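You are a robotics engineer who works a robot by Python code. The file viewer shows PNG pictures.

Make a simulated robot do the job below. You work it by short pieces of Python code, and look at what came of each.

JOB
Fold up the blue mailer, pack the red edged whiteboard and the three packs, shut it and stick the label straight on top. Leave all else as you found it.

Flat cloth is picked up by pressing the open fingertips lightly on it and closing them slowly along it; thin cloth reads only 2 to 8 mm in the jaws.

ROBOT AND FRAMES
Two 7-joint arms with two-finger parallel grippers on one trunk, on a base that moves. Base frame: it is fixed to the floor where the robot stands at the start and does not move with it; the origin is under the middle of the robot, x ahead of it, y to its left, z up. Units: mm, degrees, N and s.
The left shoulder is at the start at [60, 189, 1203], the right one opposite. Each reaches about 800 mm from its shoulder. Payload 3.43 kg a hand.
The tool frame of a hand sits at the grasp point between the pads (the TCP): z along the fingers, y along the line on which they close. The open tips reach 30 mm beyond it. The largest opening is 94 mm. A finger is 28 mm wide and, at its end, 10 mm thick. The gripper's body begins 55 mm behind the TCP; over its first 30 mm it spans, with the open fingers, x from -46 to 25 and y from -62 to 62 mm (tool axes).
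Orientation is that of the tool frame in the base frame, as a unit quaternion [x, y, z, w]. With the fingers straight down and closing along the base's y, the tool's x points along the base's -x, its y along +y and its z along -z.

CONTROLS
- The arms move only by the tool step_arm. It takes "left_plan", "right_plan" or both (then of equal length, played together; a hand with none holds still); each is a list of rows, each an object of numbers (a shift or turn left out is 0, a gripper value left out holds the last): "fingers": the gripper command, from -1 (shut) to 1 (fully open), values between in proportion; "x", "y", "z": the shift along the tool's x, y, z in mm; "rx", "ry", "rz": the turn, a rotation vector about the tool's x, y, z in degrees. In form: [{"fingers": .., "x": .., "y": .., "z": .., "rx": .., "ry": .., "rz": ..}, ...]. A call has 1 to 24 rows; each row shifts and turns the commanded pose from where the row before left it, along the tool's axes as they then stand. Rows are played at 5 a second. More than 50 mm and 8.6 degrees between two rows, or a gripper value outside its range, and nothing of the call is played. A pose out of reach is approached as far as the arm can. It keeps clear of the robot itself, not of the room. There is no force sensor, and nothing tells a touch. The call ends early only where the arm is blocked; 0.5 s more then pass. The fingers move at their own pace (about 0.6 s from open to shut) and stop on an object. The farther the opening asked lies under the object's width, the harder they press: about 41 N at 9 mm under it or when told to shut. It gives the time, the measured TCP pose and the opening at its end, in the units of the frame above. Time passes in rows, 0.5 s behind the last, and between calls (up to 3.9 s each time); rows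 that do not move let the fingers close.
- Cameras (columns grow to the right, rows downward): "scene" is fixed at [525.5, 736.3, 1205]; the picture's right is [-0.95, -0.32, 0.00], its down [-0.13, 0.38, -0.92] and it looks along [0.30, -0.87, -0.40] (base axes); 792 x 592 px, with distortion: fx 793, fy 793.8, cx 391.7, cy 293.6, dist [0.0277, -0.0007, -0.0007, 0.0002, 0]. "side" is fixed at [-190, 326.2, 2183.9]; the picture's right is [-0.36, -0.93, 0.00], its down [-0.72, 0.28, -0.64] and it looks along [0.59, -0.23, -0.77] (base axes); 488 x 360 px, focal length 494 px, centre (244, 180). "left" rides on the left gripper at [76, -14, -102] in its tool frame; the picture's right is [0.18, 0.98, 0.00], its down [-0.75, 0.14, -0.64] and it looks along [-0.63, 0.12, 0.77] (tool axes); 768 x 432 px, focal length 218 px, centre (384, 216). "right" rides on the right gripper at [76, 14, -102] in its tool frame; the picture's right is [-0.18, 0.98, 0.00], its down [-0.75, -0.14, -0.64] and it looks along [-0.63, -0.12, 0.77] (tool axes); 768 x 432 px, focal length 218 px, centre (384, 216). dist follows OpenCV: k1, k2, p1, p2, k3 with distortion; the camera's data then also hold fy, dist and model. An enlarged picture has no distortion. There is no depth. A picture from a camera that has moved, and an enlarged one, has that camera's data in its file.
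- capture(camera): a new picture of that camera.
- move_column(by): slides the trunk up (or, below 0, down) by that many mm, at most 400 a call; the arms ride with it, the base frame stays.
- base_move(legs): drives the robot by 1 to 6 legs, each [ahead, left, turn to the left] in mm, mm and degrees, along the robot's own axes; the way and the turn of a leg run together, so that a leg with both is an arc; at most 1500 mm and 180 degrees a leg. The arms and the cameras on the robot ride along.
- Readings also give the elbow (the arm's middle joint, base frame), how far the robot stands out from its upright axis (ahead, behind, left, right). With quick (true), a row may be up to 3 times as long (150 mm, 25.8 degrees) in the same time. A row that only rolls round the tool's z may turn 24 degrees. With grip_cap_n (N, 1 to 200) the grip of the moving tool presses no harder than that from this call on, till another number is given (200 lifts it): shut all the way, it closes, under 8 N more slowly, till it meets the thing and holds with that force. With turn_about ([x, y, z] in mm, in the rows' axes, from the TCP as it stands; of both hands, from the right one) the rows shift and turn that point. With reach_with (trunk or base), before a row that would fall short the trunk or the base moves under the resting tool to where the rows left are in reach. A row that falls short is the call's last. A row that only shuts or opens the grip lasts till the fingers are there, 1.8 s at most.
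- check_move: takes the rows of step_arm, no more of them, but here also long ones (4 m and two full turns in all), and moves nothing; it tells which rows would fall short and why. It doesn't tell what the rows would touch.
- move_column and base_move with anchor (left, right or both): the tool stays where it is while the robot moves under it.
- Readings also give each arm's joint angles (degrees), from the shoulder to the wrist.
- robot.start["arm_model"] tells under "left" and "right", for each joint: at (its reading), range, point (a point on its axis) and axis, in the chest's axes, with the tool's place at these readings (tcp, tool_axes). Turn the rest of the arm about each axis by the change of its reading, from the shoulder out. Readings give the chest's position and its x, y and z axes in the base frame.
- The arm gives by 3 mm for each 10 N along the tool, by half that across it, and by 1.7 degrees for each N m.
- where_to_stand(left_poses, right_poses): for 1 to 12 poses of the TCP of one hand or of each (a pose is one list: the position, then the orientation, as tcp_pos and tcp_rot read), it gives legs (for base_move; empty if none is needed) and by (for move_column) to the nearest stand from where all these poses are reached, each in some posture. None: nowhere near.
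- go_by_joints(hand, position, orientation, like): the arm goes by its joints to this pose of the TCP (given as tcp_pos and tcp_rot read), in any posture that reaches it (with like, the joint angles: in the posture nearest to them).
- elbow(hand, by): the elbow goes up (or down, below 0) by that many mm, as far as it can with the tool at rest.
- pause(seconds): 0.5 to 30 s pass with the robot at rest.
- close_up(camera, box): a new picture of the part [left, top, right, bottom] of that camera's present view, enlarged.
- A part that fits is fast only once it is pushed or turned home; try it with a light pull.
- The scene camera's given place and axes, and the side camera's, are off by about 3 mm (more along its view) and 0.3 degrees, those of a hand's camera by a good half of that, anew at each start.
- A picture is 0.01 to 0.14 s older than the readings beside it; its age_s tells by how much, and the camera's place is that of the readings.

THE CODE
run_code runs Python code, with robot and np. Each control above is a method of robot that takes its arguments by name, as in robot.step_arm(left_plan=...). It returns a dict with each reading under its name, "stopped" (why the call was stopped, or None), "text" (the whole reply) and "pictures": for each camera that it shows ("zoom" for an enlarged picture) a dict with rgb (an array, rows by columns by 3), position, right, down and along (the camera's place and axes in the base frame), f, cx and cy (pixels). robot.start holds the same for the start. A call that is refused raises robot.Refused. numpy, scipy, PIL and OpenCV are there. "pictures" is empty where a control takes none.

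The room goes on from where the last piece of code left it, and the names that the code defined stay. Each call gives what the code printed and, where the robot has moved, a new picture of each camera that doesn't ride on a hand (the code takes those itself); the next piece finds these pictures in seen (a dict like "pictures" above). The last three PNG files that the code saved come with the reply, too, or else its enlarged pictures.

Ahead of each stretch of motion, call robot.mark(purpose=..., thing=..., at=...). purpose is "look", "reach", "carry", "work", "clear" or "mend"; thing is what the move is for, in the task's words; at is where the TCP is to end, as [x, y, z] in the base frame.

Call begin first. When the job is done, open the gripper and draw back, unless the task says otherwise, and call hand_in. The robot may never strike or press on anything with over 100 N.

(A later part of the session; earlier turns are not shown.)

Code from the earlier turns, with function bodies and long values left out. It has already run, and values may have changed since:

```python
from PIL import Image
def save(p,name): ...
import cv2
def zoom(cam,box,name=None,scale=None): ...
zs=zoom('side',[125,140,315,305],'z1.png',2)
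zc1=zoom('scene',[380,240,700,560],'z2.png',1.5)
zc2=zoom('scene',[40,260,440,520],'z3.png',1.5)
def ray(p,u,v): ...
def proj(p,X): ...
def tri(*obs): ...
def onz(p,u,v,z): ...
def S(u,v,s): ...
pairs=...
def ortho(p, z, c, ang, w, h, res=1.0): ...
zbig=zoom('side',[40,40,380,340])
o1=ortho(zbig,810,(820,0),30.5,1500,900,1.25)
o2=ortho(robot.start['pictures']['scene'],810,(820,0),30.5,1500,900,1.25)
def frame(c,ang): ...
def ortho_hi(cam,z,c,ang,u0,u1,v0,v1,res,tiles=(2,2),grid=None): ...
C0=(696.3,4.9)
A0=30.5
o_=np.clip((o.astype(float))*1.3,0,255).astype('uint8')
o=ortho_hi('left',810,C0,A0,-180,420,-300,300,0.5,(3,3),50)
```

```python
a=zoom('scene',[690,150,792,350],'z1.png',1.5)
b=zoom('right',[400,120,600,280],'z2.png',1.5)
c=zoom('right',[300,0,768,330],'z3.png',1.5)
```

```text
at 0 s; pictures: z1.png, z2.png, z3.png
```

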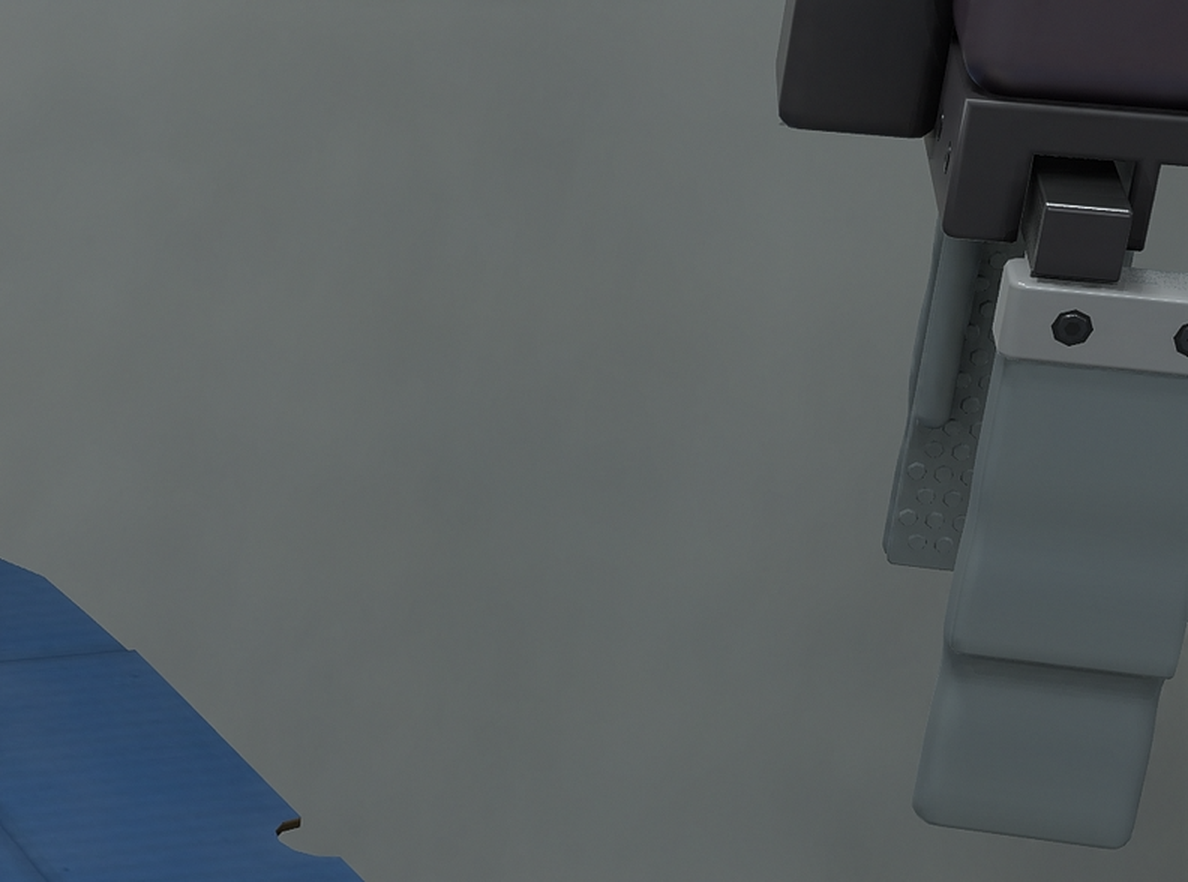

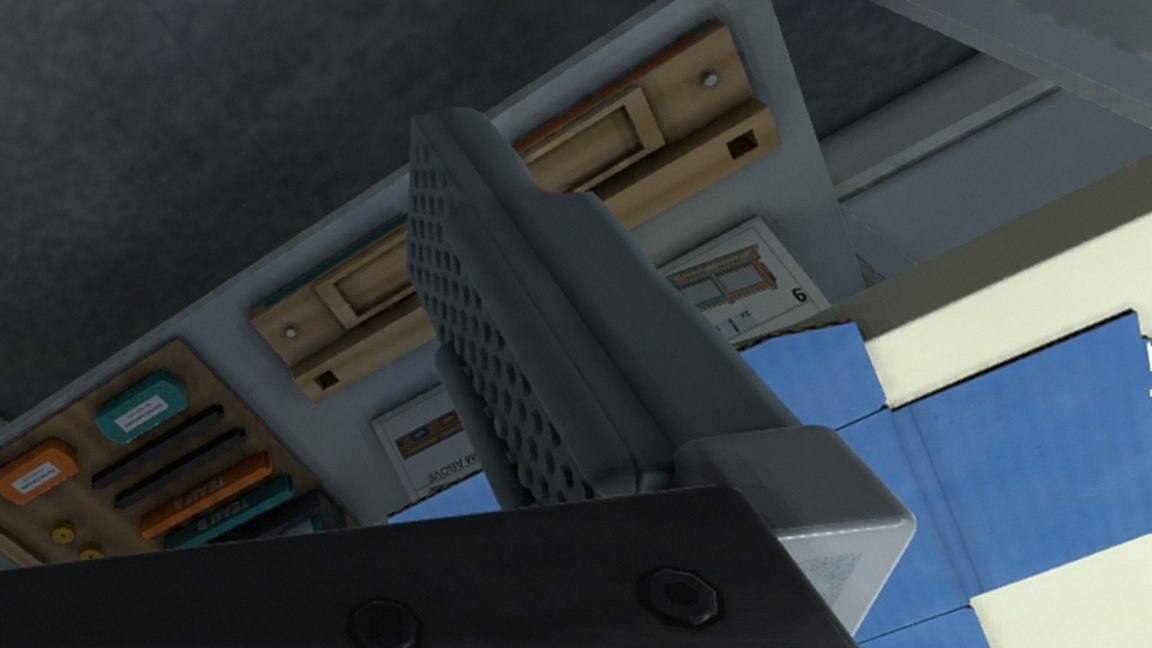

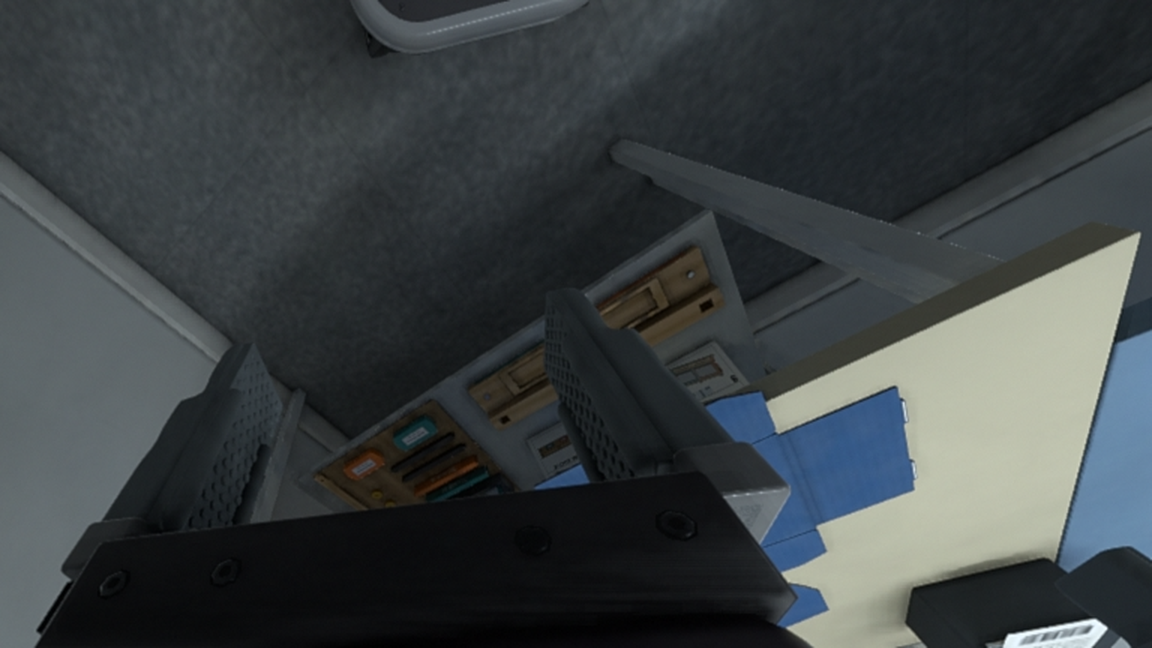

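```python
from scipy.spatial.transform import Rotation as Rot, Slerp
from scipy.optimize import least_squares
AM=robot.start['arm_model']
def fk_chest(h,q):
    m=AM[h];R=np.eye(3);t=np.zeros(3);pts=[]
    for i in range(7):
        p=np.array(m['point'][i]);a=np.array(m['axis'][i]);a=a/np.linalg.norm(a)
        pts.append(R@p+t)
        th=np.radians(q[i]-m['at'][i]);K=np.array([[0,-a[2],a[1]],[a[2],0,-a[0]],[-a[1],a[0],0]])
        Ri=np.eye(3)+np.sin(th)*K+(1-np.cos(th))*K@K
        t=t+R@(p-Ri@p);R=R@Ri
    return R@np.array(m['tcp'])+t, R@np.array(m['tool_axes']).T, pts
def ik_chest(h,P,R,q0=None,w=0.02):
    m=AM[h];rg=np.array(m['range']);q0=np.array(m['at'] if q0 is None else q0,float)
    q0=np.clip(q0,rg[:,0]+1.1,rg[:,1]-1.1)
    def f(q):
        p,r,_=fk_chest(h,q)
        return np.r_[p-P,Rot.from_matrix(r@R.T).as_rotvec()*200,(q-q0)*w]
    s=least_squares(f,q0,bounds=(rg[:,0]+1,rg[:,1]-1),max_nfev=60)
    return s.x,np.linalg.norm(s.fun[:6])
# bundle adjustment of start pictures
def opt(px,py): 
    O,U,V=frame(C0,A0);return O+np.array([0,0,810])+(420-py*.5)*U+(300-px*.5)*V
dims=dict(iw=275.,ia=77.5)
obs={'scene':dict(ILF=(45,682),ILN=(46,993),IRF=(1149,682),IRN=(1151,993),DL=(244,256),DR=(945,254),BEL=(203,557),BER=(990,557),FER=(993,1120),FEL=(204,1117),FR=(832,1154),FL=(361,1154),LR=(812,194),LL=(372,195)),
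'side':dict(ILF=(56,683),ILN=(58,992),IRF=(1152,674),IRN=(1154,983),DL=(253,254),DR=(950,247),BEL=(213,557),BER=(995,551),FER=(998,1108),FR=(841,1146),LR=(818,188),LL=(382,191)),
'left':dict(ILF=(57,698),ILN=(59,1005),IRN=(1142,995),FER=(987,1122),FEL=(214,1127),FR=(831,1157),FL=(370,1161))}
cams0={k:robot.capture(camera=k)['pictures'][k] for k in ['scene','side','left','right']}
o=ortho_hi('right',807,C0,A0,-180,420,-100,500,0.5,(3,3),50)
Image.fromarray(o).save('z3.png')
```

```text
at 0 s; pictures: z3.png
```

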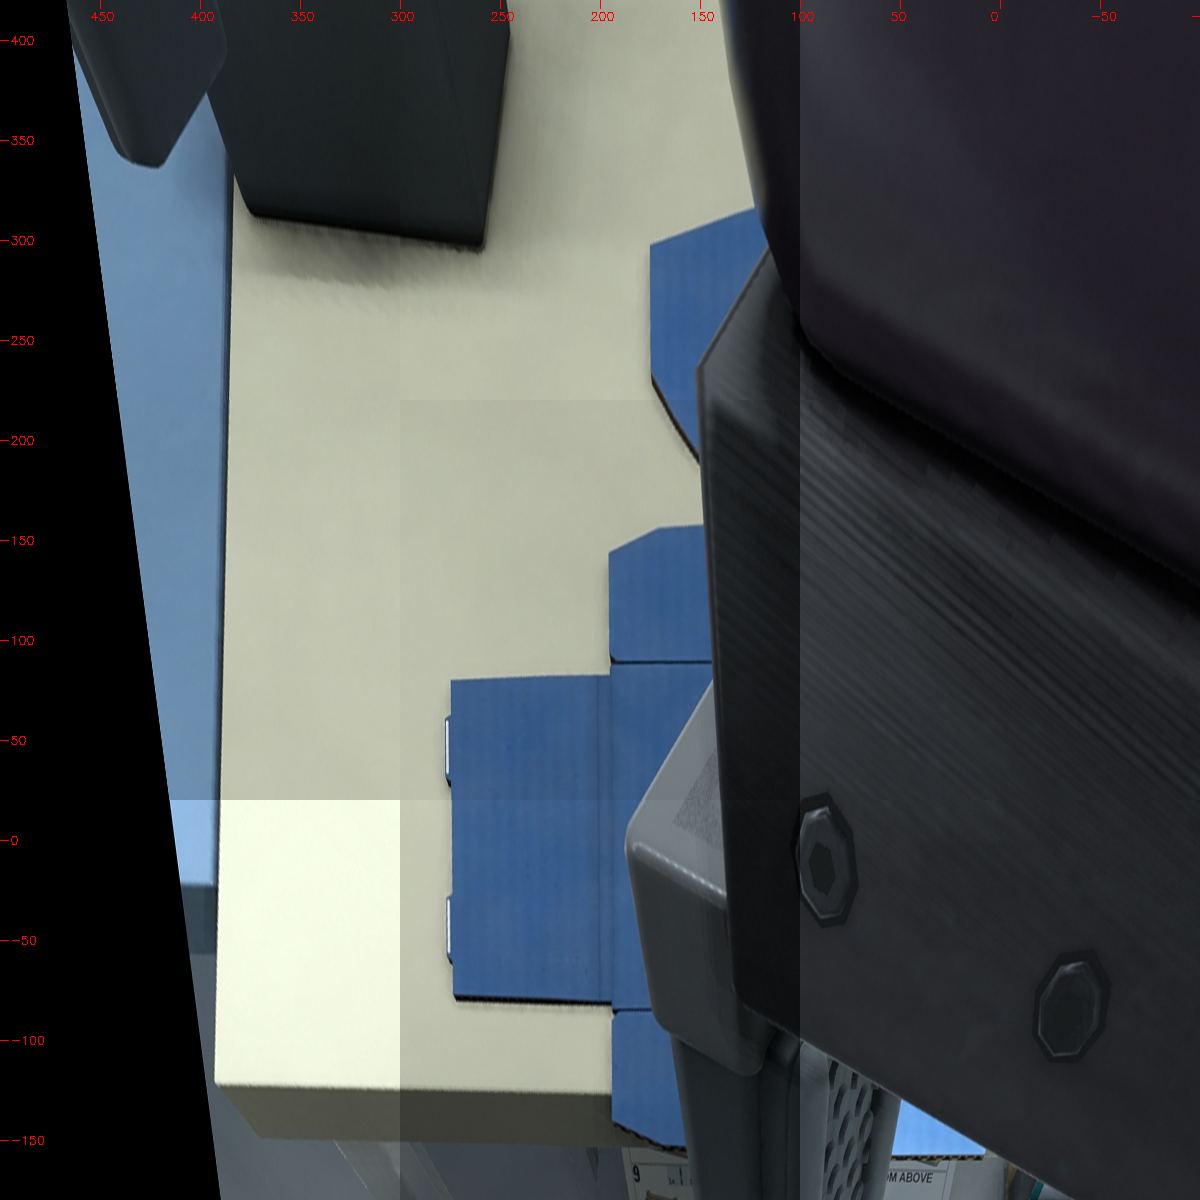

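```python
def optr(px,py):
    O,U,V=frame(C0,A0);return O+np.array([0,0,807])+(420-py*.5)*U+(500-px*.5)*V
obs['right']=dict(ILF=(451,681),ILN=(454,995),DL=(650,244),BEL=(609,552),FEL=(612,1122))
OB=[]
for c,d in obs.items():
    for k,(px,py) in d.items():
        X=optr(px,py) if c=='right' else opt(px,py)
        p=cams0[c];D=X-p['position'];M=np.array([p['right'],p['down'],p['along']])
        dc=M@D;OB.append((c,k,dc/np.linalg.norm(dc),np.linalg.norm(D)))
def model_pts(d):
    iw,ia,du,dv,beu,bev,fu,fv,lu,lv=d
    return dict(ILF=(ia,iw),ILN=(-ia,iw),IRF=(ia,-iw),IRN=(-ia,-iw),DL=(du,dv),DR=(du,-dv),BEL=(beu,bev),BER=(beu,-bev),FEL=(-beu,bev),FER=(-beu,-bev),FL=(-fu,fv),FR=(-fu,-fv),LL=(lu,lv),LR=(lu,-lv))
names=['scene','side','left','right']
def res(x):
    cx,cy,z,an=x[:4];mp=model_pts(x[4:14]);O,U,V=frame((cx,cy),an);r=[]
    E={n:x[14+6*i:20+6*i] for i,n in enumerate(names)}
    for c,k,dc,L in OB:
        p=cams0[c];M=np.array([p['right'],p['down'],p['along']]);e=E[c]
        X=O+np.array([0,0,z])+mp[k][0]*U+mp[k][1]*V
        D=Rot.from_rotvec(np.radians(e[3:])).inv().apply(M@(X-p['position'])-e[:3])
        r+=list((D/np.linalg.norm(D)-dc)*L/0.4)
    for n in names:
        s=1 if n in('scene','side') else .55
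        r+=list(E[n][:3]/(s*np.array([2,2,3.5])))+list(E[n][3:]/(s*.25))
    return np.array(r)
x0=np.r_[696,5,808,30.5,275,77.5,292,175,140,196,157,117,322,109,np.zeros(24)]
s=least_squares(res,x0);x=s.x
cov=np.linalg.inv(s.jac.T@s.jac)
print(x[:14].round(2),np.sqrt(np.diag(cov))[:14].round(2),s.cost)
for i,n in enumerate(names): print(n,x[14+6*i:20+6*i].round(2))
CE={n:x[14+6*i:20+6*i].copy() for i,n in enumerate(names)}
```

```text
[698.     1.95 804.79  30.78 274.86  77.68 292.12 174.72 140.44 196.12
 158.39 117.24 322.7  109.51] [1.35 1.1  1.35 0.08 0.66 0.22 0.69 0.48 0.34 0.5  0.42 0.38 0.76 0.37] 22.4731407423092
scene [ 2.5  -0.85  5.12 -0.22 -0.18 -0.03]
side [ 0.91  0.06 -3.99 -0.13  0.1   0.13]
left [ 1.14  0.63  0.67  0.04 -0.04  0.13]
right [-0.2   0.04  2.34  0.12 -0.14 -0.09]
at 0 s; pictures: none, as the robot has not moved
```

```python
BC=np.array([698.,2.]);BA=30.78;ZT=802.
def setbox(c=None,a=None):
    global BC,BA,BO,BU,BV,BM
    if c is not None: BC=np.array(c,float)
    if a is not None: BA=a
    BO,BU,BV=frame(BC,BA);BO=BO+np.array([0,0,ZT]);BM=np.array([BU,BV,[0,0,1.]]).T
setbox()
def W(p): return BO+BM@np.asarray(p,float)
def Bx(P): return BM.T@(np.asarray(P,float)-BO)
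R0=np.array([[-1,0,0],[0,1,0],[0,0,-1.]]).T
def ori(pitch=0,roll=0,yaw=0):
    # in box axes. yaw about up first; pitch>0: fingers point to +u ; roll>0: fingers point to +v
    return Rot.from_euler('x',roll,degrees=True).as_matrix()@Rot.from_euler('y',-pitch,degrees=True).as_matrix()@Rot.from_euler('z',yaw,degrees=True).as_matrix()@R0
def tcp_from(pt,R,off): return np.asarray(pt,float)-R@np.asarray(off,float)
tests=[('left',(-141,60,-28),ori(40),(-14,0,30)),('left',(-47,60,44),ori(40),(-14,0,30)),('right',(45,-45,3),ori(),(0,0,30)),
('right',(150,-95,20),ori(0,50),(0,0,30)),('left',(120,196,0),ori(0,-8),(0,47,30)),('left',(260,175,0),ori(0,-8),(0,47,30)),('left',(195,175,0),ori(0,-8),(0,47,30)),
('left',(-83,0,50),ori(0,0,90),(0,0,0)),('left',(-205,200,-28),ori(40),(-14,0,30)),('left',(-65,120,130),ori(),(0,0,30))]
for D in (400,440,480):
  for dz in (0,-100):
    print('D',D,'dz',dz)
    for h,pt,R,off in tests:
        P=tcp_from(pt,R,off)+np.array([D-3,0,ZT-1202.3-dz])
        q,e=ik_chest(h,P,R);print('  ',h,pt,round(e,1),q.round(0))
```

```text
D 400 dz 0
   left (-141, 60, -28) 0.0 [-74.  55.  63.  96.  48. -57.  39.]
   left (-47, 60, 44) 0.0 [-45.  36.  60. 106.  33. -57.  18.]
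   right (45, -45, 3) 0.0 [-21.  58.  20.  85.   0.  17.  20.]
   right (150, -95, 20) 18.7 [  9.  89. -12.  75.  63.  54. -58.]
   left (120, 196, 0) 0.0 [ -1.  63.  19.  71.  17.  29. -14.]
   left (260, 175, 0) 22.9 [ -3.  99. -12.  34.  10.  54.  -2.]
   left (195, 175, 0) 0.0 [-3. 81.  5. 49. 11. 46. -5.]
   left (-83, 0, 50) 0.0 [-36.  50.  19. 111.  62.   0.  65.]
   left (-205, 200, -28) 0.0 [-22.  60.  94.  82.  14. -94.  18.]
   left (-65, 120, 130) 0.0 [-14.  19.  32. 118.   0.  11.  14.]
D 400 dz -100
   left (-141, 60, -28) 0.0 [-74.  30.  63. 117.  49. -54.  36.]
   left (-47, 60, 44) 0.0 [-45.  16.  50. 126.  37. -49.  11.]
   right (45, -45, 3) 0.0 [-21.  42.  19.  94.   0.  26.  20.]
   right (150, -95, 20) 23.0 [  9.  73. -12.  89.  62.  54. -56.]
   left (120, 196, 0) 0.0 [ -1.  48.  18.  80.  14.  35. -11.]
   left (260, 175, 0) 22.1 [ -3.  82. -12.  50.  10.  54.  -2.]
   left (195, 175, 0) 0.0 [-3. 65.  7. 59. 10. 50. -4.]
   left (-83, 0, 50) 0.1 [-36.  25.  30. 111.   0.  14. 126.]
   left (-205, 200, -28) 0.0 [ -22.   36.   94.  112.   14. -100.   19.]
   left (-65, 120, 130) 0.0 [-14.   6.  22. 123.   0.  29.  14.]
D 440 dz 0
   left (-141, 60, -28) 0.0 [-60.  53.  63.  94.  40. -60.  30.]
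   left (-47, 60, 44) 0.0 [-37.  38.  55. 103.  29. -53.  12.]
   right (45, -45, 3) 0.0 [-19.  63.  15.  77.   0.  24.  19.]
   right (150, -95, 20) 29.8 [  8.  92. -12.  65.  61.  54. -51.]
   left (120, 196, 0) 0.0 [ -1.  71.  12.  61.  13.  37. -10.]
   left (260, 175, 0) 48.0 [ -3. 103. -12.  25.   9.  54.  -1.]
   left (195, 175, 0) 8.5 [ -3.  97. -12.  39.  10.  54.  -3.]
   left (-83, 0, 50) 0.1 [-33.  45.  31.  95.   1.   9. 122.]
   left (-205, 200, -28) 0.1 [ 44.  53.  90.  86. -27. -81. -32.]
   left (-65, 120, 130) 0.0 [-12.  24.  29. 111.   0.  16.  12.]
D 440 dz -100
   left (-141, 60, -28) 0.0 [-59.  29.  62. 114.  41. -57.  26.]
   left (-47, 60, 44) 0.0 [-37.  19.  46. 122.  33. -45.   6.]
   right (45, -45, 3) 0.0 [-19.  48.  15.  85.   0.  32.  19.]
   right (150, -95, 20) 32.8 [  8.  76. -12.  80.  60.  54. -49.]
   left (120, 196, 0) 0.0 [-1. 56. 12. 70. 12. 43. -8.]
   left (260, 175, 0) 42.9 [ -3.  87. -12.  41.   9.  54.  -1.]
   left (195, 175, 0) 10.0 [ -3.  80. -12.  56.  10.  54.  -3.]
   left (-83, 0, 50) 0.1 [-33.  29.  27. 104.   0.  19. 122.]
   left (-205, 200, -28) 0.1 [ 43.  19.  94. 113. -27. -78. -30.]
   left (-65, 120, 130) 0.0 [-12.  11.  21. 115.   0.  33.  12.]
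D 480 dz 0
   left (-141, 60, -28) 0.0 [-48.  53.  60.  93.  34. -60.  22.]
   left (-47, 60, 44) 0.0 [-32.  40.  50. 100.  26. -49.   7.]
   right (45, -45, 3) 0.0 [-17.  70.  10.  67.   0.  32.  17.]
   right (150, -95, 20) 42.5 [  7.  96. -12.  55.  59.  54. -44.]
   left (120, 196, 0) 0.0 [-1. 82.  4. 47. 11. 47. -7.]
   left (260, 175, 0) 75.8 [ -3. 105. -12.  20.   9.  53.  -1.]
   left (195, 175, 0) 32.0 [ -3. 101. -12.  30.   9.  54.  -2.]
   left (-83, 0, 50) 0.1 [-29.  49.  27.  89.   0.  15. 119.]
   left (-205, 200, -28) 0.0 [ 12.  50.  85.  87.  -8. -82.  -8.]
   left (-65, 120, 130) 0.0 [-11.  29.  26. 103.   0.  22.  11.]
D 480 dz -100
   left (-141, 60, -28) 0.0 [-48.  29.  60. 112.  35. -56.  19.]
   left (-47, 60, 44) 0.0 [-32.  22.  42. 117.  31. -41.   1.]
   right (45, -45, 3) 0.0 [-17.  55.  11.  76.   0.  39.  17.]
   right (150, -95, 20) 43.7 [  7.  80. -12.  70.  59.  54. -43.]
   left (120, 196, 0) 0.0 [-1. 66.  6. 57. 10. 51. -6.]
   left (260, 175, 0) 66.0 [ -3.  91. -12.  33.   9.  54.  -1.]
   left (195, 175, 0) 29.7 [ -3.  84. -12.  47.   9.  54.  -2.]
   left (-83, 0, 50) 0.0 [-29.  34.  24.  98.   0.  24. 119.]
   left (-205, 200, -28) 0.0 [ 12.  15.  89. 112.  -8. -76.  -8.]
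   left (-65, 120, 130) 0.0 [-11.  18.  19. 107.   0.  37.  11.]
at 0 s; pictures: none, as the robot has not moved
```

```python
def fix(p,cam):
    e=CE[cam];M=np.array([p['right'],p['down'],p['along']],float)
    q=dict(p);q['position']=np.array(p['position'])+M.T@e[:3]
    M2=Rot.from_rotvec(np.radians(e[3:])).as_matrix().T@M
    q['right'],q['down'],q['along']=M2;q['raw']={k:p[k] for k in('position','right','down','along')};q['cam']=cam
    return q
def cap(cam): return fix(robot.capture(camera=cam)['pictures'][cam],cam)
def zoom(cam,box,name=None,scale=None):
    p=fix(robot.close_up(camera=cam,box=[int(b) for b in box])['pictures']['zoom'],cam)
    if name: show(p,name,scale)
    return p
def show(p,name,scale=None,gain=1.0):
    im=Image.fromarray(np.clip(np.asarray(p['rgb'] if isinstance(p,dict) else p)*gain,0,255).astype('uint8'))
    if scale: im=im.resize((int(im.width*scale),int(im.height*scale)),Image.LANCZOS)
    im.save(name)
def top(cam,h,u0,u1,v0,v1,res,tiles=(2,2),grid=50):
    base=cap(cam); Hh,Ww=base['rgb'].shape[:2]
    nh,nw=int((u1-u0)/res),int((v1-v0)/res)
    jj,ii=np.meshgrid(np.arange(nw),np.arange(nh))
    P=BO+np.array([0,0,h])+(u1-ii*res)[...,None]*BU+(v1-jj*res)[...,None]*BV
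    out=np.zeros((nh,nw,3),'uint8')
    for I in np.array_split(np.arange(nh),tiles[0]):
        for J in np.array_split(np.arange(nw),tiles[1]):
            Pt=P[I[0]:I[-1]+1,J[0]:J[-1]+1]
            q=proj(base,Pt[::5,::5].reshape(-1,3))
            b=[max(0,q[:,0].min()-4),max(0,q[:,1].min()-4),min(Ww,q[:,0].max()+4),min(Hh,q[:,1].max()+4)]
            if b[2]-b[0]<8 or b[3]-b[1]<8: continue
            zp=zoom(cam,b)
            q=proj(zp,Pt.reshape(-1,3)).reshape(Pt.shape[0],Pt.shape[1],2).astype('float32')
            out[I[0]:I[-1]+1,J[0]:J[-1]+1]=cv2.remap(np.asarray(zp['rgb']).astype('uint8'),q[...,0],q[...,1],cv2.INTER_CUBIC)
    for u in np.arange(np.ceil(u0/grid)*grid,u1,grid):
        y=int(round((u1-u)/res)); cv2.line(out,(0,y),(8,y),(255,0,0),1); cv2.putText(out,str(int(u)),(10,y+4),0,0.4,(255,0,0),1)
    for v in np.arange(np.ceil(v0/grid)*grid,v1,grid):
        x=int(round((v1-v)/res)); cv2.line(out,(x,0),(x,8),(255,0,0),1); cv2.putText(out,str(int(v)),(x-10,20),0,0.4,(255,0,0),1)
    return out
show(top('side',0,-200,520,-700,450,1.0,(3,4)),'z1.png')
show(top('scene',0,-200,300,-700,-200,0.5,(3,3)),'z2.png',gain=1.2)
show(top('side',0,-200,300,-700,-200,0.5,(3,3)),'z3.png',gain=1.2)
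```

```text
at 0 s; pictures: z1.png, z2.png, z3.png
```

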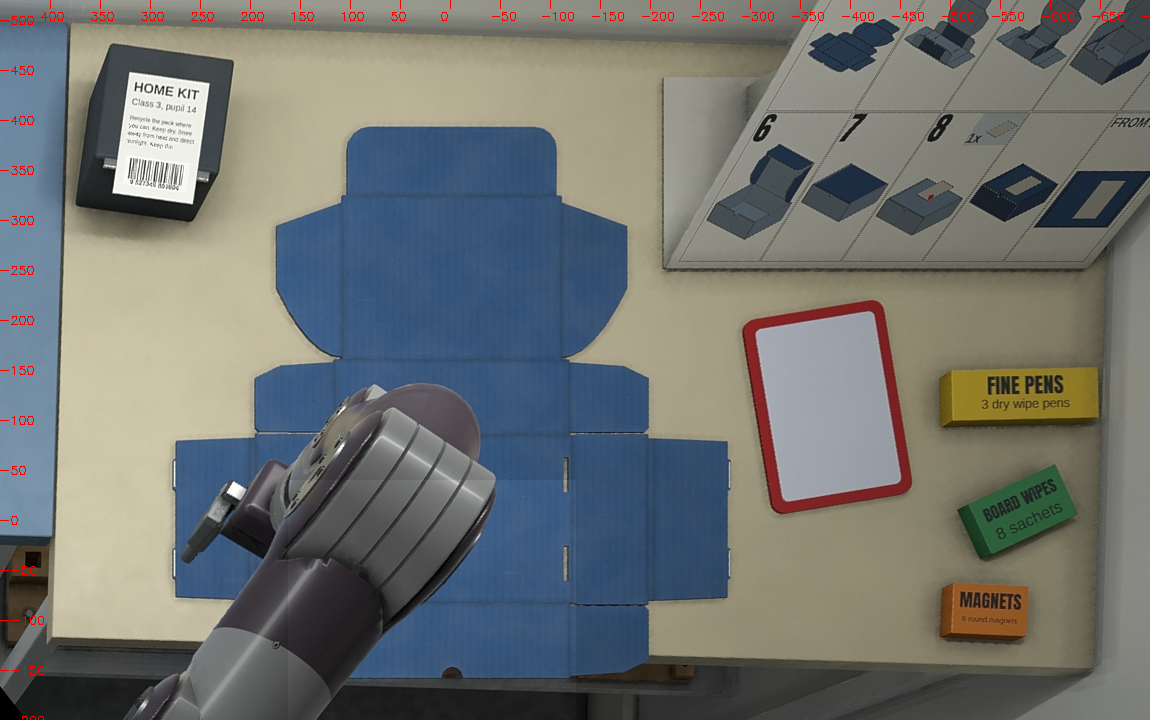

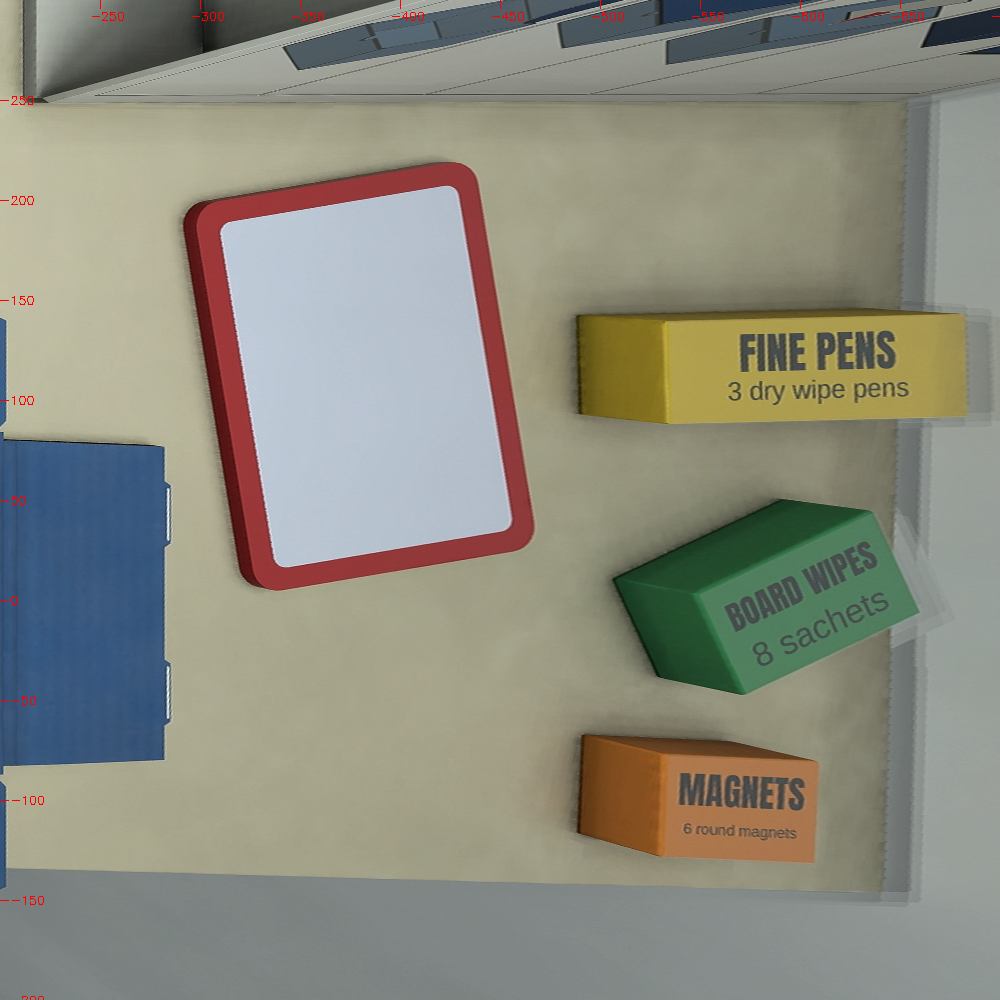

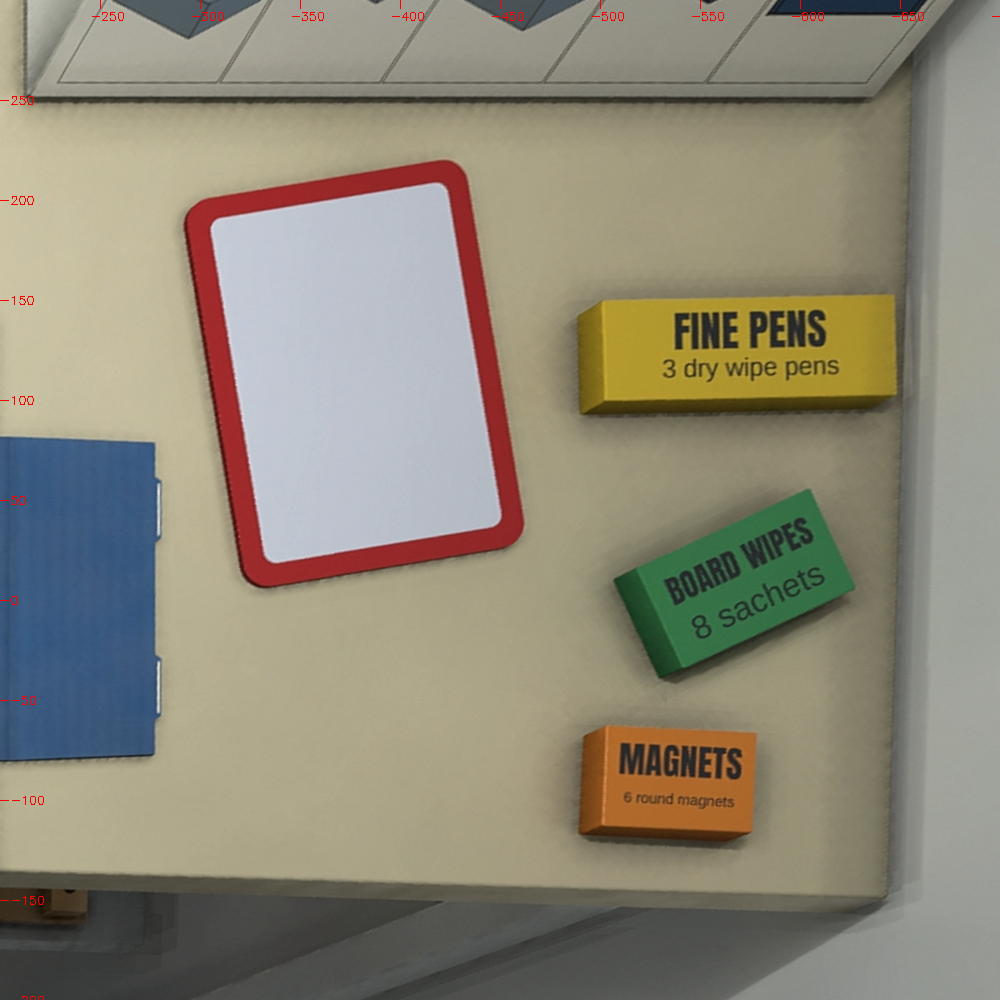

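```python
TA=29.1;TO,TU,TV=frame((698,2),TA)
def leg_to(x,y,hd,cur):
    d=np.array([x-cur[0],y-cur[1]]);a=np.radians(cur[2]);th=np.radians(hd-cur[2])
    b=a+th/2;k=1 if abs(th)<1e-6 else (th/2)/np.sin(th/2)
    return [float(k*(d[0]*np.cos(b)+d[1]*np.sin(b))),float(k*(-d[0]*np.sin(b)+d[1]*np.cos(b))),float(hd-cur[2])]
tg=TO-480*TU
leg=leg_to(tg[0],tg[1],TA,robot.start['robot x, y, heading']);print(tg,leg)
robot.mark(purpose='reach',thing='blue mailer',at=[675,137,1000])
st=robot.base_move(legs=[leg]);print(st['text'])
```

```text
[ 278.58933294 -231.4409826     0.        ] [214.48296704104914, -297.29117454522384, 29.0]
time_s: 2.8
left_tcp_pos: [601.8, 126.3, 999.1]
left_tcp_rot: [-0.245, 0.969, 0.0, -0.002]
left_grip_width: 94.1
left_joint angles: [-2.9, 29.2, 20.7, 98.5, 0.0, 31.7, 2.9]
left_elbow: [448.2, 51.8, 1415.4]
right_tcp_pos: [632.9, -223.4, 973.6]
right_tcp_rot: [-0.246, 0.969, 0.0, -0.001]
right_grip_width: 94.0
right_joint angles: [-8.0, 16.2, 29.6, 125.9, 0.0, 8.4, 7.9]
right_elbow: [571.7, -269.7, 1442.5]
trunk travel left (down, up): [-775.0, 215.0]
robot x, y, heading: [282.9, -240.5, 28.3]
stands out: [500.0, 265.0, 257.0, 263.0]
chest position: [283.6, -238.2, 1201.9]
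chest axes: [[0.8799, 0.4751, -0.0021], [-0.4751, 0.8799, 0.0003], [0.002, 0.0007, 1.0]]
at 3 s; pictures: scene, side
```

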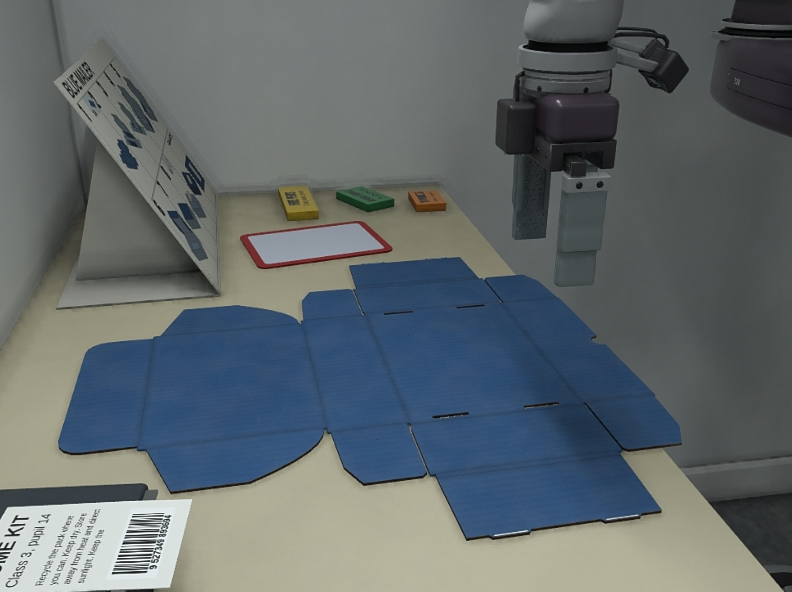

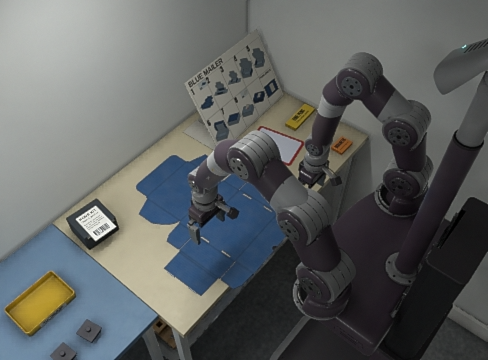

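```python
show(top('left',3,-180,120,-300,300,0.5,(2,3)),'z1.png')
show(top('right',3,-180,120,-300,300,0.5,(2,3)),'z2.png')
zf=zoom('scene',[485,60,700,300],'z3.png',1.5)
cams1={k:robot.capture(camera=k)['pictures'][k] for k in ['left','right']}
```

```text
at 3 s; pictures: z1.png, z2.png, z3.png
```

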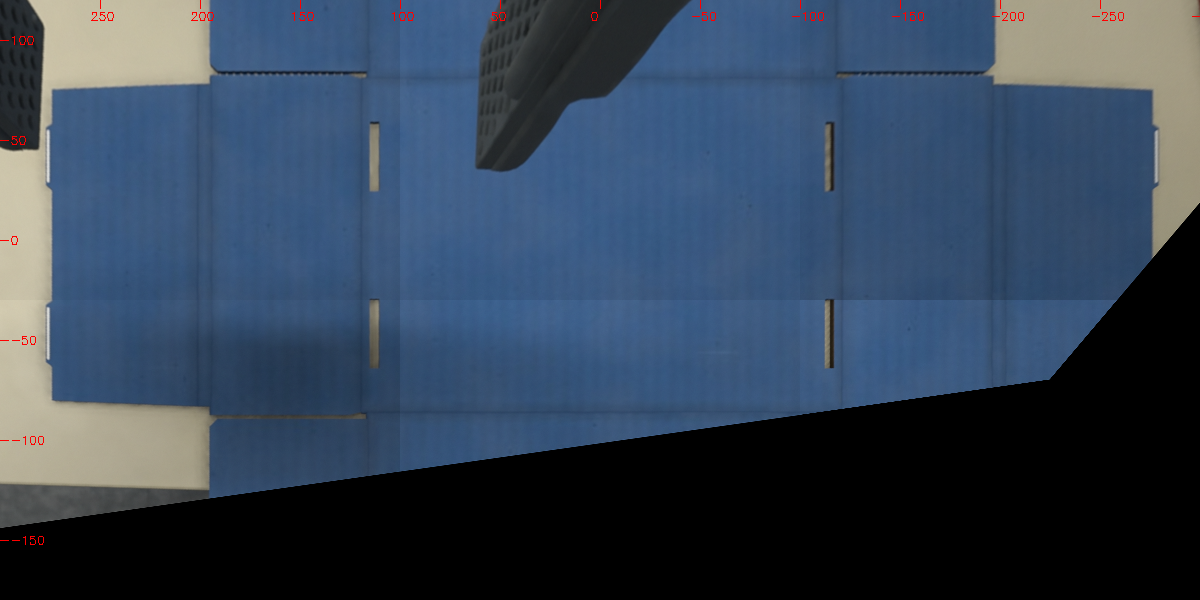

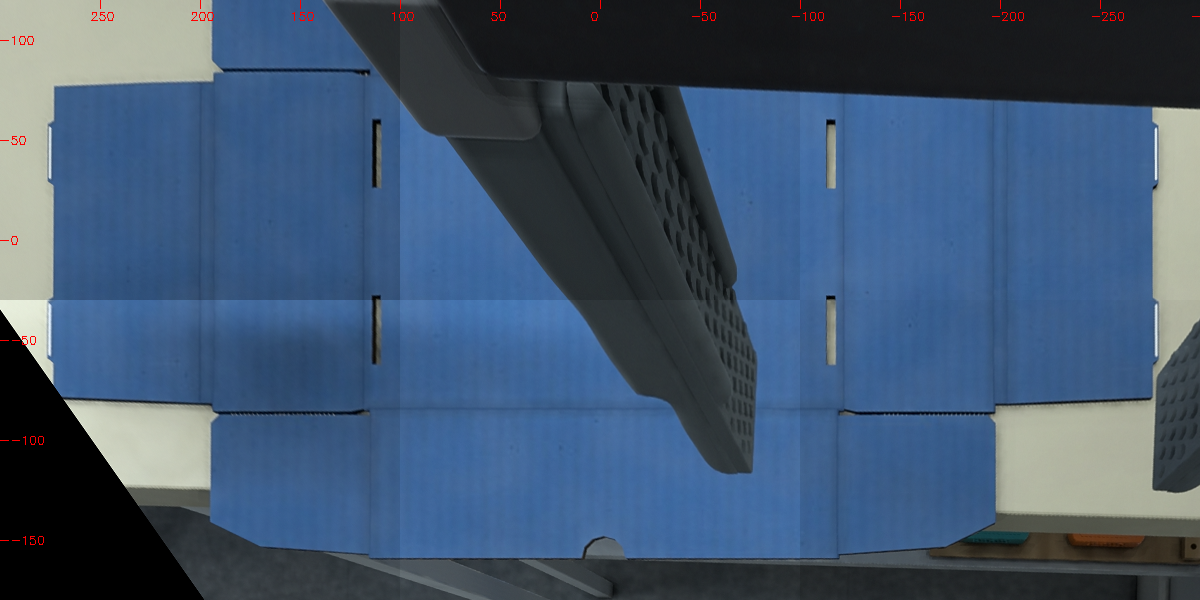

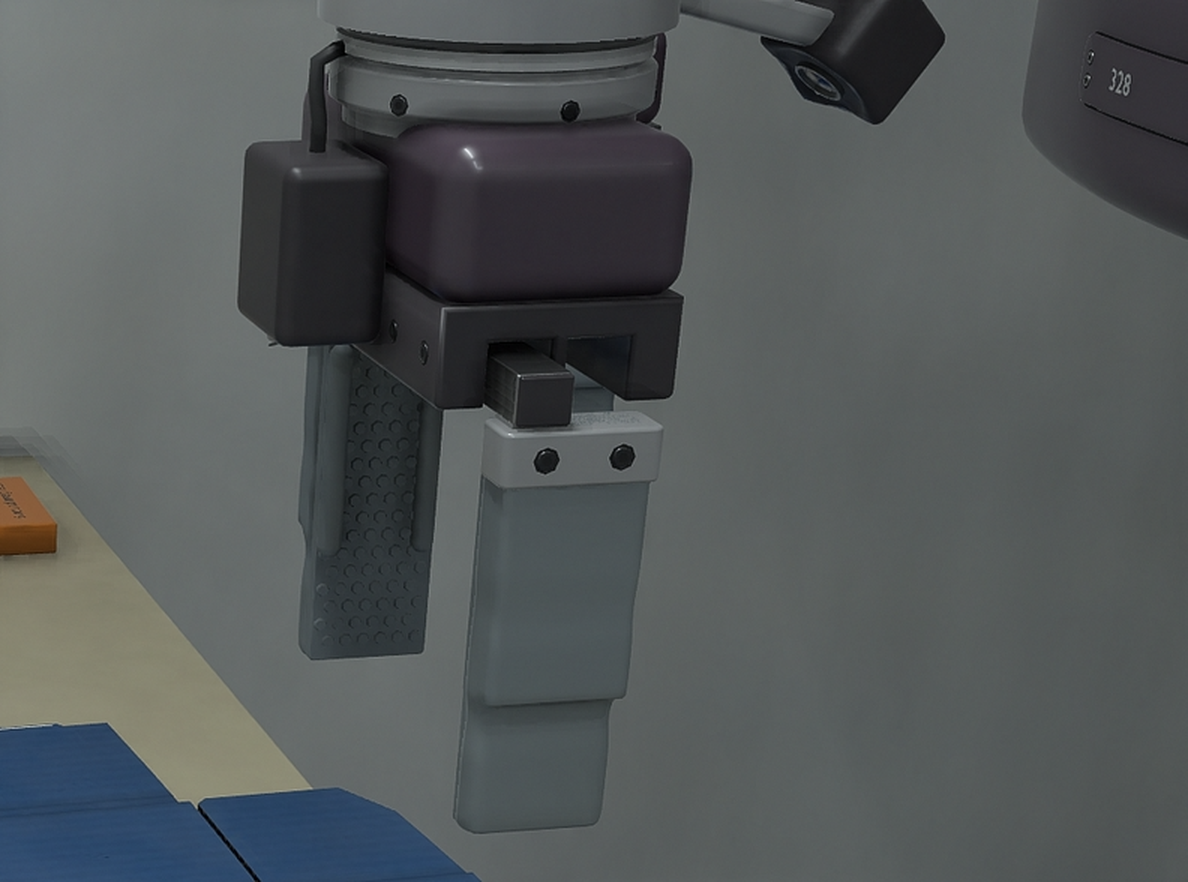

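```python
from scipy.interpolate import PchipInterpolator, CubicHermiteSpline
from scipy.spatial import cKDTree
setbox((W((-1.5,-1.2,0)))[:2],30.78)
CMD={}
def meas(h,s=None):
    s=s or st
    return np.array(s[h+'_tcp_pos'],float),Rot.from_quat(s[h+'_tcp_rot']).as_matrix()
def sync(h,f=None):
    P,R=meas(h);CMD[h]=(P,R,CMD[h][2] if f is None else f)
sync('left',1.);sync('right',1.)
def fo(w): return float(np.clip(w/47.-1,-1,1))
def K(n,pt,R,f=None,off=(0,0,0)):
    # key in box frame: point 'off' of the tool goes to pt
    return (n,W(tcp_from(pt,R,off)),BM@R,f)
def path(h,keys,start=None):
    P0,Ra,f0=start or CMD[h];t=[0];P=[P0];Rv=[np.zeros(3)];F=[f0]
    Rm=keys[len(keys)//2][2]
    Rv=[Rot.from_matrix(Ra@Rm.T).as_rotvec()]
    for n,p,r,f in keys:
        t.append(t[-1]+n);P.append(p);Rv.append(Rot.from_matrix(r@Rm.T).as_rotvec());F.append(F[-1] if f is None else f)
    t=np.array(t,float);Y=np.c_[np.array(P),np.array(Rv)]
    if len(t)>2:
        d=PchipInterpolator(t,Y).derivative()(t)
    else: d=np.zeros_like(Y)
    d[0]=0.5*(Y[1]-Y[0])/(t[1]-t[0]);d[-1]=0.4*(Y[-1]-Y[-2])/(t[-1]-t[-2])
    tt=np.arange(1,t[-1]+1);Z=CubicHermiteSpline(t,Y,d)(tt);Fi=np.interp(tt,t,F)
    return [(z[:3],Rot.from_rotvec(z[3:]).as_matrix()@Rm,float(f)) for z,f in zip(Z,Fi)]
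def rows(h,poses,start=None):
    P,R,_=start or CMD[h];out=[]
    for p,r,f in poses:
        d=R.T@(p-P);w=np.degrees(Rot.from_matrix(R.T@r).as_rotvec())
        out.append(dict(fingers=round(f,4),x=float(d[0]),y=float(d[1]),z=float(d[2]),rx=float(w[0]),ry=float(w[1]),rz=float(w[2])))
        P,R=p,r
    return out
def boxpts(x,y,z,s=5):
    g=[np.linspace(a,b,max(2,int((b-a)/s)+1)) for a,b in(x,y,z)]
    Pp=np.stack(np.meshgrid(*g,indexing='ij'),-1);m=np.zeros(Pp.shape[:3],bool)
    m[[0,-1]]=1;m[:,[0,-1]]=1;m[:,:,[0,-1]]=1
    return Pp[m]
def cyl(r,z0,z1,s=7):
    a=np.linspace(0,2*np.pi,int(2*np.pi*r/s));zz=np.arange(z0,z1+1,s)
    return np.array([[r*np.cos(t),r*np.sin(t),z] for t in a for z in zz])
def handpts(h,f,part='all'):
    g=(f+1)*47/2;sy=-14 if h=='left' else 14
    fing=[boxpts((-14,14),(g,g+10),(10,30),4),boxpts((-14,14),(-g-10,-g),(10,30),4),boxpts((-15,15),(g,g+15),(-62,10)),boxpts((-15,15),(-g-15,-g),(-62,10))]
    body=[boxpts((-25,25),(-45,45),(-75,-55)),boxpts((-27,27),(-50,50),(-105,-75)),boxpts((-46,-25),(-20,20),(-102,-60)),cyl(38,-130,-105),cyl(45,-250,-130),boxpts((66,104),(sy-22,sy+22),(-132,-94)),boxpts((35,70),(sy-10,sy+10),(-135,-115))]
    return np.vstack(fing if part=='fing' else body if part=='body' else fing+body)
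def hand_world(h,pose,part='all'): return handpts(h,pose[2],part)@pose[1].T+pose[0]
def prep(L=None,Rr=None,verbose=True,check=True):
    pl={}
    if L is not None: pl['left']=path('left',L) if len(L[0])==4 else list(L)
    if Rr is not None: pl['right']=path('right',Rr) if len(Rr[0])==4 else list(Rr)
    n=max(len(v) for v in pl.values())
    for h in pl: pl[h]+= [pl[h][-1]]*(n-len(pl[h]))
    if verbose:
        dm=[]
        for i in range(n):
            a=hand_world('left',pl['left'][i] if 'left' in pl else CMD['left']);b=hand_world('right',pl['right'][i] if 'right' in pl else CMD['right'])
            dm.append(cKDTree(a).query(b[::2])[0].min())
        print('rows',n,'hand gap min %.0f at %d'%(min(dm),np.argmin(dm)))
        for h in pl:
            r=rows(h,pl[h]);print(h,'max step %.1f mm %.1f deg'%(max(np.linalg.norm([q['x'],q['y'],q['z']]) for q in r),max(np.linalg.norm([q['rx'],q['ry'],q['rz']]) for q in r)),'lowest body h %.0f'%min(hand_world(h,p,'body')[:,2].min()-ZT for p in pl[h]))
        if check and n<=24:
            c=robot.check_move(**{h+'_plan':rows(h,pl[h]) for h in pl});print(c['text'])
    return pl
def report(hs=('left','right')):
    for h in hs:
        P,R=meas(h);Pc,Rc,f=CMD[h]
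        print(h,'box',Bx(P).round(1),'meas-cmd',(BM.T@(P-Pc)).round(1),np.degrees(BM.T@Rot.from_matrix(R@Rc.T).as_rotvec()).round(1),'grip',st[h+'_grip_width'],'q',np.round(st[h+'_joint angles']))
def go(pl,purpose,thing,main=None,**kw):
    global st
    main=main or list(pl)[0];n=len(pl[main])
    robot.mark(purpose=purpose,thing=thing,at=[float(round(x,1)) for x in pl[main][-1][0]])
    nc=int(np.ceil(n/24));
    for I in np.array_split(np.arange(n),nc):
        sub={h:pl[h][I[0]:I[-1]+1] for h in pl}
        st=robot.step_arm(**{h+'_plan':rows(h,sub[h]) for h in sub},**kw)
        for h in sub: CMD[h]=sub[h][-1]
        if st['stopped']: print('STOPPED',st['stopped'],st['text']);break
    report()
    return st['stopped']
TIP=(0,0,30);KU=(-14,0,30)
print(Bx(CMD['left'][0]),Bx(CMD['right'][0]))
Lk=[K(6,(-135,100,75),ori(28),-0.3,KU),K(3,(-170,74,8),ori(40),-1,KU),K(3,(-146,70,-27),ori(40),-1,KU)]
Rk=[K(7,(25,-55,50),ori(),1,TIP),K(3,(42,-42,10),ori(),1,TIP),K(2,(42,-42,0),ori(),1,TIP)]
pl=prep(Lk,Rk)
for p in pl['left']: print(Bx(p[0]+p[1]@np.array(KU)).round(0),end=' ')
```

```text
[-17.5394766  157.22060226 197.1       ] [-169.77679387 -159.13536691  171.6       ]
rows 12 hand gap min 106 at 4
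left max step 36.3 mm 5.5 deg lowest body h -8
right max step 43.1 mm 0.4 deg lowest body h 85
left hand would fall short: row 7, 8, 9, 10 (row 7: joint 3, 7 at its end (1 is at the shoulder); short by 33.0 mm and 5.0 degrees; the last pose is in reach with the trunk moved by 50.0 mm; with reach_with the robot looks for a place from which the rows are in reach)
[-19. 150. 157.] [-41. 142. 144.] [-66. 132. 129.] [-93. 121. 112.] [-117.  110.   93.] [-135.  100.   75.] [-150.   89.   53.] [-164.   79.   28.] [-170.   74.    8.] [-164.   73.   -7.] [-154.   71.  -19.] [-146.   70.  -27.]
at 3 s; pictures: scene, side
```

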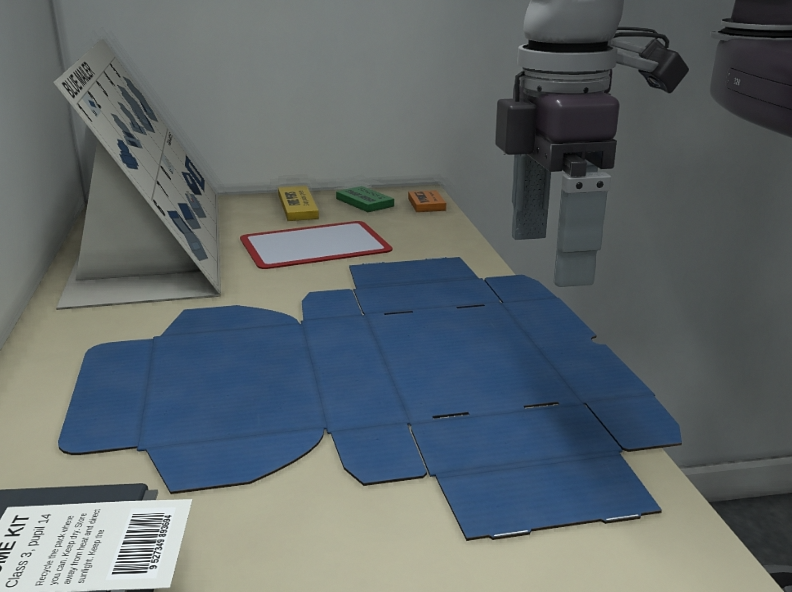

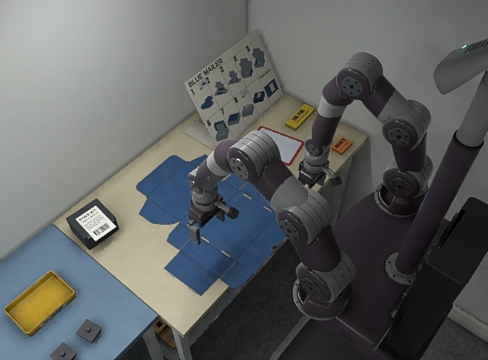

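```python
def arcF(a,r=57,v=70): return (-83.5-r*np.cos(np.radians(a)),v,2+r*np.sin(np.radians(a)))
for t in (32,28,24):
    hK=-(158.4-146)/np.tan(np.radians(t))-7
    Lk=[K(6,(-130,100,75),ori(t*.7),-0.3,KU),K(3,(-166,74,8),ori(t),-1,KU),K(3,(-146,70,hK),ori(t),-1,KU)]
    Lk+=[K(2,(-143,70,-5),ori(t),-1,KU)]+[K(1,arcF(a),ori(t),-1,KU) for a in range(10,111,12)]
    print(t,hK);pl=prep(Lk,Rk)
```

```text
32 -26.844148160109036
rows 23 hand gap min 52 at 22
left max step 34.8 mm 4.4 deg lowest body h 16
right max step 43.1 mm 0.4 deg lowest body h 85
left hand would fall short: row 7, 8, 9, 10 (row 7: joint 3, 7 at its end (1 is at the shoulder); short by 11.0 mm and 2.0 degrees; another posture of the arm reaches the last pose; with reach_with the robot looks for a place from which the rows are in reach)
28 -30.321008170294526
rows 23 hand gap min 48 at 22
left max step 34.5 mm 3.9 deg lowest body h 24
right max step 43.1 mm 0.4 deg lowest body h 85
left hand would fall short: row 8, 9, 10 (row 8: joint 3, 7 at its end (1 is at the shoulder); short by 31.0 mm and 3.0 degrees; another posture of the arm reaches the last pose; with reach_with the robot looks for a place from which the rows are in reach)
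24 -34.85085599641229
rows 23 hand gap min 43 at 22
left max step 34.2 mm 3.3 deg lowest body h 27
right max step 43.1 mm 0.4 deg lowest body h 85
left hand would fall short: row 8, 9, 11 (row 8: joint 3, 7 at its end (1 is at the shoulder); short by 17.0 mm and 2.0 degrees; another posture of the arm reaches the last pose; with reach_with the robot looks for a place from which the rows are in reach)
at 3 s; pictures: scene, side
```

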